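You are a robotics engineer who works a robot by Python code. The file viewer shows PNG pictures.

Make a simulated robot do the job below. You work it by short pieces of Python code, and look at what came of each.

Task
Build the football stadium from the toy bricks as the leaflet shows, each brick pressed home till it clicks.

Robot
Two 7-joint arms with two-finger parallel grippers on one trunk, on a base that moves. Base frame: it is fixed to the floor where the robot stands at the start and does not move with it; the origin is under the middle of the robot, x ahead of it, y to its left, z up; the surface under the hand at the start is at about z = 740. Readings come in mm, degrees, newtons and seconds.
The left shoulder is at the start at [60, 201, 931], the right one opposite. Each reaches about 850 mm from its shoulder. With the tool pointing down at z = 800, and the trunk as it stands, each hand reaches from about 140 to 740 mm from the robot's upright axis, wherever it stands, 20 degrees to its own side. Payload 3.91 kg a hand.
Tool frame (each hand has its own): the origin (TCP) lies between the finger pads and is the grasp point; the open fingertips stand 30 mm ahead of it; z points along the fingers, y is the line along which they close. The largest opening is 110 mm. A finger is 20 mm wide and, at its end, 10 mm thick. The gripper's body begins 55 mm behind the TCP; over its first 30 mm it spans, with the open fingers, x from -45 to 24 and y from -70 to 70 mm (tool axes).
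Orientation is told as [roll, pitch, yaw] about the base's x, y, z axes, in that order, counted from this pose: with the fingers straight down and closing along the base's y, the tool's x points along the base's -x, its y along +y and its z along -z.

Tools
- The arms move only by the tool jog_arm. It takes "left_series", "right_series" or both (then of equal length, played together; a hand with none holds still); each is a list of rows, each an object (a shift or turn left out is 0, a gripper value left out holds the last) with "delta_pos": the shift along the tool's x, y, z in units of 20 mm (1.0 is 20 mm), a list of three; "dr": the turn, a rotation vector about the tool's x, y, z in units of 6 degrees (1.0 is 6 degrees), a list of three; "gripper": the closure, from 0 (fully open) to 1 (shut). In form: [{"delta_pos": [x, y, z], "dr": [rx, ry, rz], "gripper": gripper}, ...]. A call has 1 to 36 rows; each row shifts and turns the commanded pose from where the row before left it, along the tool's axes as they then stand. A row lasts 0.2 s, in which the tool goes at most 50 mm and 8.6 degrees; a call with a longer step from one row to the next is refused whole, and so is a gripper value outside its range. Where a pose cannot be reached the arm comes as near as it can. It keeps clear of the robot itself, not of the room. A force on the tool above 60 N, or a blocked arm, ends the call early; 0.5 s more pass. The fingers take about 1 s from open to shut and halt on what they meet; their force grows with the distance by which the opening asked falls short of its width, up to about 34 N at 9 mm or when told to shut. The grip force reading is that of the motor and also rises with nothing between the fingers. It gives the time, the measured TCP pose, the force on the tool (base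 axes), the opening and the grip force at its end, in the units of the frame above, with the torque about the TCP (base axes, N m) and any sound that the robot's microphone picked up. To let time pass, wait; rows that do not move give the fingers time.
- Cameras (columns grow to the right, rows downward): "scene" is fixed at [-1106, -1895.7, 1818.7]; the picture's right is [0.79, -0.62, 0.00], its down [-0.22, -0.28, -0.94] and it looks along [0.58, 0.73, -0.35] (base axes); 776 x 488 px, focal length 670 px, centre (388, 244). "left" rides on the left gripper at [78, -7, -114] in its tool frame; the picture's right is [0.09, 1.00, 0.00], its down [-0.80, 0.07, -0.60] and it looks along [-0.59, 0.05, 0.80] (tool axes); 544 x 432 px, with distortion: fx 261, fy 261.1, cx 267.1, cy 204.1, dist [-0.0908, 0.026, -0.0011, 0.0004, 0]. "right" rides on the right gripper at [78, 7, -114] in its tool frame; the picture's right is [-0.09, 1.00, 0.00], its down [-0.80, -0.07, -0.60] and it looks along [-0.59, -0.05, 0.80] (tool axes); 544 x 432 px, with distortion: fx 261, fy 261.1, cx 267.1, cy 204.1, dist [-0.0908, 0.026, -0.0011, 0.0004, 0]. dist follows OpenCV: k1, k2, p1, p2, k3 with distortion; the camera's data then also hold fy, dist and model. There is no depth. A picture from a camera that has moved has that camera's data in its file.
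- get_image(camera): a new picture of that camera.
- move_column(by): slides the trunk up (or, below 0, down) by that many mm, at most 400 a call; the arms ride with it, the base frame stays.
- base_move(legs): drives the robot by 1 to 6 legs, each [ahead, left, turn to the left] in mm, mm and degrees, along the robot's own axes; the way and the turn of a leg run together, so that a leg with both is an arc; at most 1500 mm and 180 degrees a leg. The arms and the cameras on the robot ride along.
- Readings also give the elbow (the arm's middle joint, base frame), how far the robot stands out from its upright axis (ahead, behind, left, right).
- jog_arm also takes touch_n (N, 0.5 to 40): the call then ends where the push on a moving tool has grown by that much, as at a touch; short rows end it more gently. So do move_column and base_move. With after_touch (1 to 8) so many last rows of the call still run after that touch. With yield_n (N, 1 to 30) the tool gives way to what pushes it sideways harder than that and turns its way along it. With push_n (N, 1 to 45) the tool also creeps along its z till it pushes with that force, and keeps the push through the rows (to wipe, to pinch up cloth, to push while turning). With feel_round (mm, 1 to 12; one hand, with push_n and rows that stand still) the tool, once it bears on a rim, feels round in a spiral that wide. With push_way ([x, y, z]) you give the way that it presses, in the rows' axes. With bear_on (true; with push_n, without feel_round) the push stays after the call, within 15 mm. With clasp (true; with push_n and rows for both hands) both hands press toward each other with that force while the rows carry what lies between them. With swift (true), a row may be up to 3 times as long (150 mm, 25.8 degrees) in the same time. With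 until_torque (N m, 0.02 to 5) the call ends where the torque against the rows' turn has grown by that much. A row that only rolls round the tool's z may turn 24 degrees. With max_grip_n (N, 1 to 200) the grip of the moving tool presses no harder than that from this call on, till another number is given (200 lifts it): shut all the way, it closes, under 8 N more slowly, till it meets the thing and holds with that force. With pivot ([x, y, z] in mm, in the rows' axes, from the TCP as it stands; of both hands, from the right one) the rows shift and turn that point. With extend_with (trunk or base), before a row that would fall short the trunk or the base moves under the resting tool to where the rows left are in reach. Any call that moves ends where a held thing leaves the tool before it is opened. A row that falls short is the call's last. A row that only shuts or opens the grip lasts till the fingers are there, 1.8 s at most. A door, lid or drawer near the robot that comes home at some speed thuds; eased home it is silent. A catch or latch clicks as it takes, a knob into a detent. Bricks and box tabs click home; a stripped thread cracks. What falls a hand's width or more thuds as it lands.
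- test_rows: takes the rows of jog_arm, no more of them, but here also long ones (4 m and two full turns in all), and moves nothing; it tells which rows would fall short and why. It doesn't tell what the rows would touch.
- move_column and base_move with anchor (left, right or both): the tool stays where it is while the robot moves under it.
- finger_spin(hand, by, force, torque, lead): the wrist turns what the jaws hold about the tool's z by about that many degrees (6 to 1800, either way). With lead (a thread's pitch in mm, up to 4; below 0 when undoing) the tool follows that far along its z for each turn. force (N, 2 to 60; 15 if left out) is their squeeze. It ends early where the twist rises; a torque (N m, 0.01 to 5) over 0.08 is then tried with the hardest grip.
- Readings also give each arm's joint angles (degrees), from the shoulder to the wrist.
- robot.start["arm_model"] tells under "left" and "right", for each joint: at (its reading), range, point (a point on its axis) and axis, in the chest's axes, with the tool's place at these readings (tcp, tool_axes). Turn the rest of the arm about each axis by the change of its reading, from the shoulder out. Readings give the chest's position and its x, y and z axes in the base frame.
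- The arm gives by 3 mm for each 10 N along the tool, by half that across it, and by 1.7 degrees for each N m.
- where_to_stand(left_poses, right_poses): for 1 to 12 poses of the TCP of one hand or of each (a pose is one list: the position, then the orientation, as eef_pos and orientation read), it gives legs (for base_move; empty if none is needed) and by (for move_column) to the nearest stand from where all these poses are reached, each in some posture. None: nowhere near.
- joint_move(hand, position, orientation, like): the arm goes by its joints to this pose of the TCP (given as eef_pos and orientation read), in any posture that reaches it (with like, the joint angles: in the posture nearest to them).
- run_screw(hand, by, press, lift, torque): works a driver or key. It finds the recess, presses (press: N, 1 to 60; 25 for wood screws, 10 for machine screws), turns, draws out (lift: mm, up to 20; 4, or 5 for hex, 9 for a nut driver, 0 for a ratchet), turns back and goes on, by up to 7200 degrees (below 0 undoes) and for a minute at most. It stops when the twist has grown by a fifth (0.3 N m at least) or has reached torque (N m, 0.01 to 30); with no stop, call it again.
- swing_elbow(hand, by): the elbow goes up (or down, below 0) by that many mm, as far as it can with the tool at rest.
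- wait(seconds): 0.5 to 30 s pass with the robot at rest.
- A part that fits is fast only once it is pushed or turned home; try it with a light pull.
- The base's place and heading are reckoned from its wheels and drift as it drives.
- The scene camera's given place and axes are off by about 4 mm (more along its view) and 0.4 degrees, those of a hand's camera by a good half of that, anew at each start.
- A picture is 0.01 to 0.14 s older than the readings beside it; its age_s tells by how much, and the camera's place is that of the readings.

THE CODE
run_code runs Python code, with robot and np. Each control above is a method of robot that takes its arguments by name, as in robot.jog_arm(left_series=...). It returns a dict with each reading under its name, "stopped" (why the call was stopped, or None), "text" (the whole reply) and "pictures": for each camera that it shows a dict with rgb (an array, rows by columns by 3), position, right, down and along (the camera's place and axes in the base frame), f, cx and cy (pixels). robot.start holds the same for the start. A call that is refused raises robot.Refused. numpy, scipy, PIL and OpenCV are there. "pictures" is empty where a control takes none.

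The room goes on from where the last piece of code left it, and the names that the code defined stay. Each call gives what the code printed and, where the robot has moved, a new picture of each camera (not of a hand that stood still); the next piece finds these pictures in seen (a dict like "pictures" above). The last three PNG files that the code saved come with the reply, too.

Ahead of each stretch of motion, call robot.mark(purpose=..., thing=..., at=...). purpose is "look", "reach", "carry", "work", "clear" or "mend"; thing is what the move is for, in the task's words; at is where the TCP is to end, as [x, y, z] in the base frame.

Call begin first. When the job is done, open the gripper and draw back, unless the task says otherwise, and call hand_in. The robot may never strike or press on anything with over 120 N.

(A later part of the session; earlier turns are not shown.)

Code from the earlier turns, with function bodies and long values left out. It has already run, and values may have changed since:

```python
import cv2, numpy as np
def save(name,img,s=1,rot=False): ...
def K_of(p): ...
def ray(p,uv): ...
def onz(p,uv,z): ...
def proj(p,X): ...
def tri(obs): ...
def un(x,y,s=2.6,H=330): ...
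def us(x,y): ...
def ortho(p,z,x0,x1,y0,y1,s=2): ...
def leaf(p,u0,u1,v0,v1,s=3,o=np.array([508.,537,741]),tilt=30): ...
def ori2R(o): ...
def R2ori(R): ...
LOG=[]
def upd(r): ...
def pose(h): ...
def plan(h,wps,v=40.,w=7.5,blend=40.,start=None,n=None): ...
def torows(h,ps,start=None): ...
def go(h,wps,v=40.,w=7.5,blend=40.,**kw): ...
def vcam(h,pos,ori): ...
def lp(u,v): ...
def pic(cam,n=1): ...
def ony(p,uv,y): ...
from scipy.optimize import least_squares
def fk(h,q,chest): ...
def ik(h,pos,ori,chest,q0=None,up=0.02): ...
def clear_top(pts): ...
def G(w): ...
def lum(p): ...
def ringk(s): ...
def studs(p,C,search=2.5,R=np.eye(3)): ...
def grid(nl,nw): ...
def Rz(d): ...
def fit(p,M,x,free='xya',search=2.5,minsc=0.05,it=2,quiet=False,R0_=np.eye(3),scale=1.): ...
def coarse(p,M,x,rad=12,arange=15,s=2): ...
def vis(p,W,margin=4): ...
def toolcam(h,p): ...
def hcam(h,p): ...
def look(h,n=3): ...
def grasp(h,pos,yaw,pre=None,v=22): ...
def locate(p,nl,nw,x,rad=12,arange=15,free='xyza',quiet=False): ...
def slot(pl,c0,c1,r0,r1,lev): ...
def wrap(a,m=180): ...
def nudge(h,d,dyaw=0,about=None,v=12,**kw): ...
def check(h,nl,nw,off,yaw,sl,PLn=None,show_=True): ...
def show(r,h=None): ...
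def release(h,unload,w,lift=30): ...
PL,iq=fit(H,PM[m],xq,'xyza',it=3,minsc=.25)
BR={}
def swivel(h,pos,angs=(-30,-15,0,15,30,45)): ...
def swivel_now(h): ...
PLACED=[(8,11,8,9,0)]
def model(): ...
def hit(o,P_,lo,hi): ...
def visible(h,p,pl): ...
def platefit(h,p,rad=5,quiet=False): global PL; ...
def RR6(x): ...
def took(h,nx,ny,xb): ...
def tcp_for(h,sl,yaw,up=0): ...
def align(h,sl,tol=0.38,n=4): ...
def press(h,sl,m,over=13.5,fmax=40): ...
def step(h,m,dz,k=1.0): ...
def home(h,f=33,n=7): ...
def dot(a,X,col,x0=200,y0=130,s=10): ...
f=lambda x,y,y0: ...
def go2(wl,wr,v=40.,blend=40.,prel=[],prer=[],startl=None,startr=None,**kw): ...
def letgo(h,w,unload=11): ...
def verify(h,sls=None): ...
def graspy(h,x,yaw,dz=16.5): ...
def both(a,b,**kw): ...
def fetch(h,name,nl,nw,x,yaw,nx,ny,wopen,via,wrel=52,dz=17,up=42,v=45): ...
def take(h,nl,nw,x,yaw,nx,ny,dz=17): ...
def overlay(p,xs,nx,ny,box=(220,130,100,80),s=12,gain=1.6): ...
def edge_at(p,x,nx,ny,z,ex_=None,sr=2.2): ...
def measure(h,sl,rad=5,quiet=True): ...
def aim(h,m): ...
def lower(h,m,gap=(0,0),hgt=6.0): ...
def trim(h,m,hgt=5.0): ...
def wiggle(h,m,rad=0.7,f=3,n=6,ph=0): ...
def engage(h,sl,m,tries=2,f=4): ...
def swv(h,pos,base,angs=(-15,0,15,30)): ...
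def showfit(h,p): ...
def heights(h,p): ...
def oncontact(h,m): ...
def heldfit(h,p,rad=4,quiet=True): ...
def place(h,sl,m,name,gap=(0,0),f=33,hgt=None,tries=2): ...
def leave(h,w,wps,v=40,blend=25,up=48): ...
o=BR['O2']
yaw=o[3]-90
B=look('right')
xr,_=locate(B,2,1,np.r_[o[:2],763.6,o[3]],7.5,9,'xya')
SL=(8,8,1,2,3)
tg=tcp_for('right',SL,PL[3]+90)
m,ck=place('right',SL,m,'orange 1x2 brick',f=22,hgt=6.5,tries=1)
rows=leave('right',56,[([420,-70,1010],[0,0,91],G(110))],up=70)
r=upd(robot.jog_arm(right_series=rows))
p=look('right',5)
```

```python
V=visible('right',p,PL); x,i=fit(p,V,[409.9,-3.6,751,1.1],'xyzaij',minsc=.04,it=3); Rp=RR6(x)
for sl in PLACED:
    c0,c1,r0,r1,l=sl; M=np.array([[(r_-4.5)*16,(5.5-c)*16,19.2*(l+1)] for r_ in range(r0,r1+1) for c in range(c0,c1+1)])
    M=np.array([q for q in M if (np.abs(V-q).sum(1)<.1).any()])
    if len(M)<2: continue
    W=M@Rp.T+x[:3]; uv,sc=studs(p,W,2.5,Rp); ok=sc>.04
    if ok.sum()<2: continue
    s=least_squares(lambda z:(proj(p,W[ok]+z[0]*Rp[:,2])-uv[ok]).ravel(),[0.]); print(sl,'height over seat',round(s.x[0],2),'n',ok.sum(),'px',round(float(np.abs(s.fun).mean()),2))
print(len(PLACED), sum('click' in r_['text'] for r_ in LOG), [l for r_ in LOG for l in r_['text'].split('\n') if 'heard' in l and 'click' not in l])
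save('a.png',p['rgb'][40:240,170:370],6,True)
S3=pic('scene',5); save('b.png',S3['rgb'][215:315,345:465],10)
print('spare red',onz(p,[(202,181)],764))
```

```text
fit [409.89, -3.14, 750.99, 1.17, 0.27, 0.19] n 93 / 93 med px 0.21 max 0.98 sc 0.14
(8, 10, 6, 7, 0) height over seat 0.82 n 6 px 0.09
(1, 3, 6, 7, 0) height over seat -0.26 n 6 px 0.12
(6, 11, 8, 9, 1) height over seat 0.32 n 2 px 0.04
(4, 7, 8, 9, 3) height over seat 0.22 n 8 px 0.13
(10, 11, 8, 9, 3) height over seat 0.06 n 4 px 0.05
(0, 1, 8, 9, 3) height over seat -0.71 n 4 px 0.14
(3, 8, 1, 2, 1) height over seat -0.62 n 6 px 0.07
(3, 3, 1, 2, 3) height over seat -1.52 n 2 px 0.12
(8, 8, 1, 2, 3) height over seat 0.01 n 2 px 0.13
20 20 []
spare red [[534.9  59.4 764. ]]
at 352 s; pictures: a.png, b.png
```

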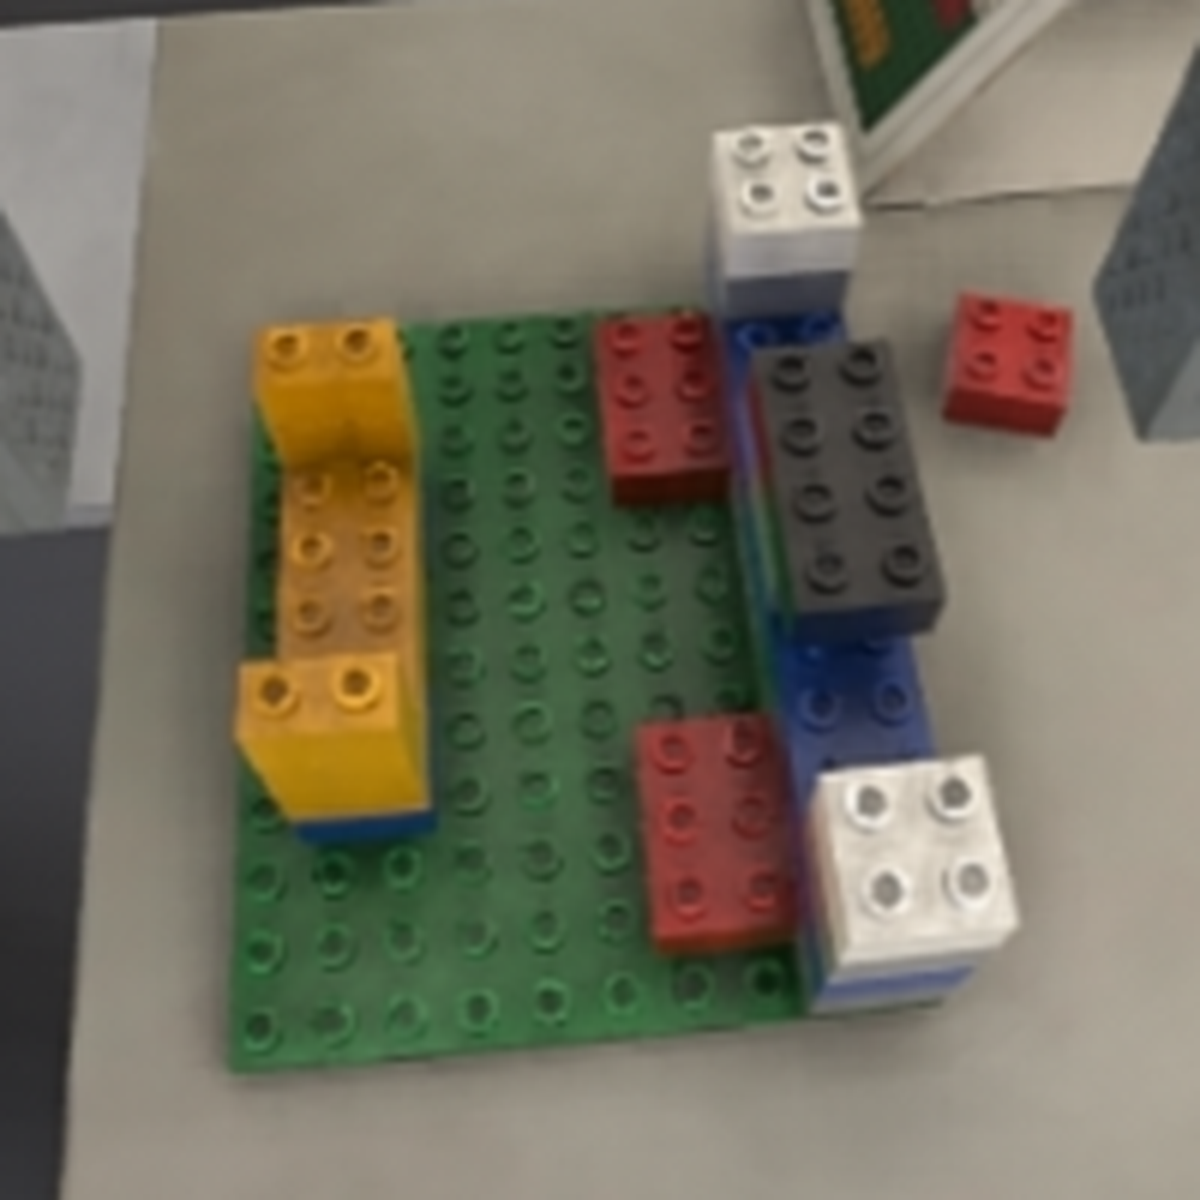

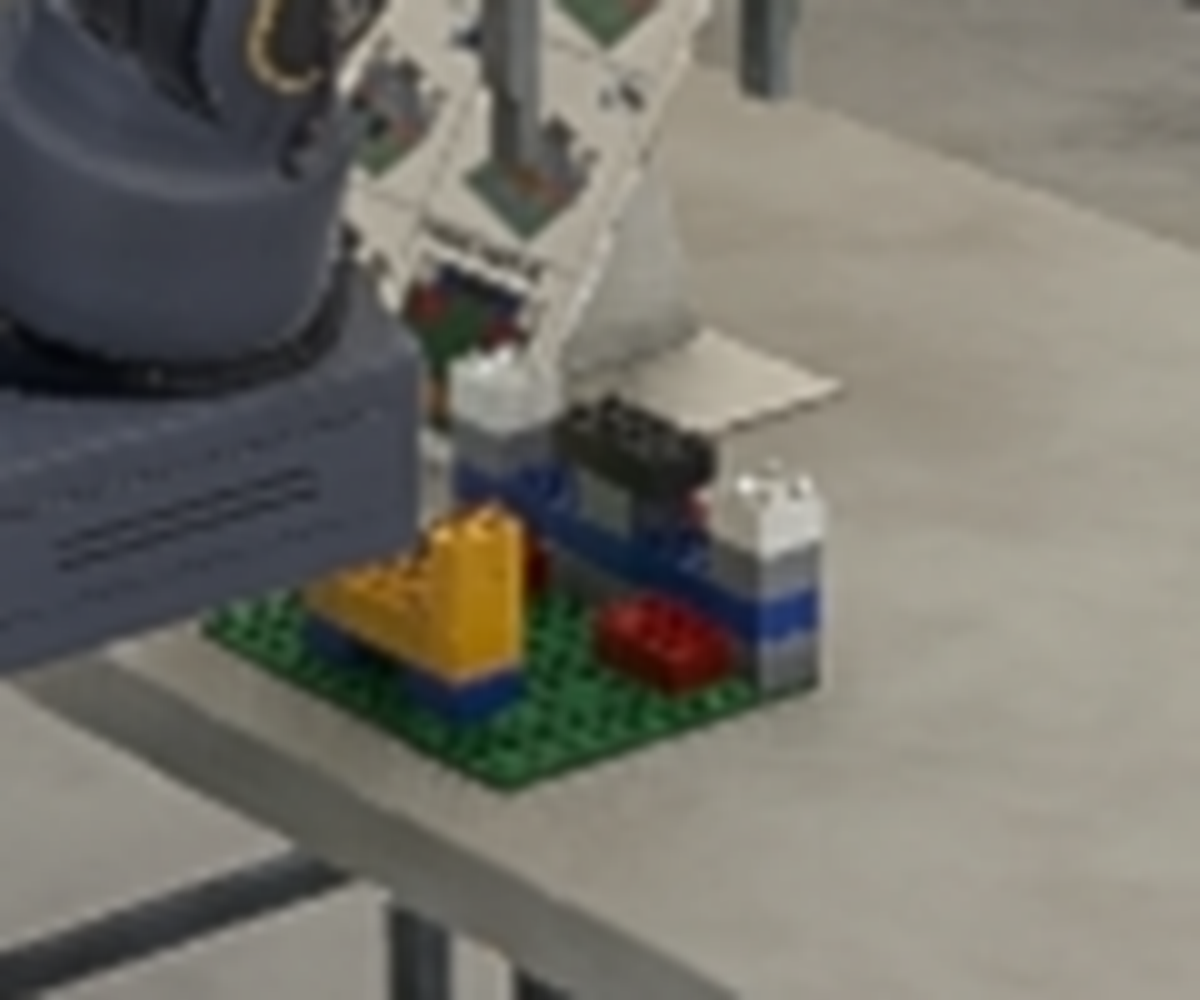

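Request:
hand_in()

```text
Handed in.
```

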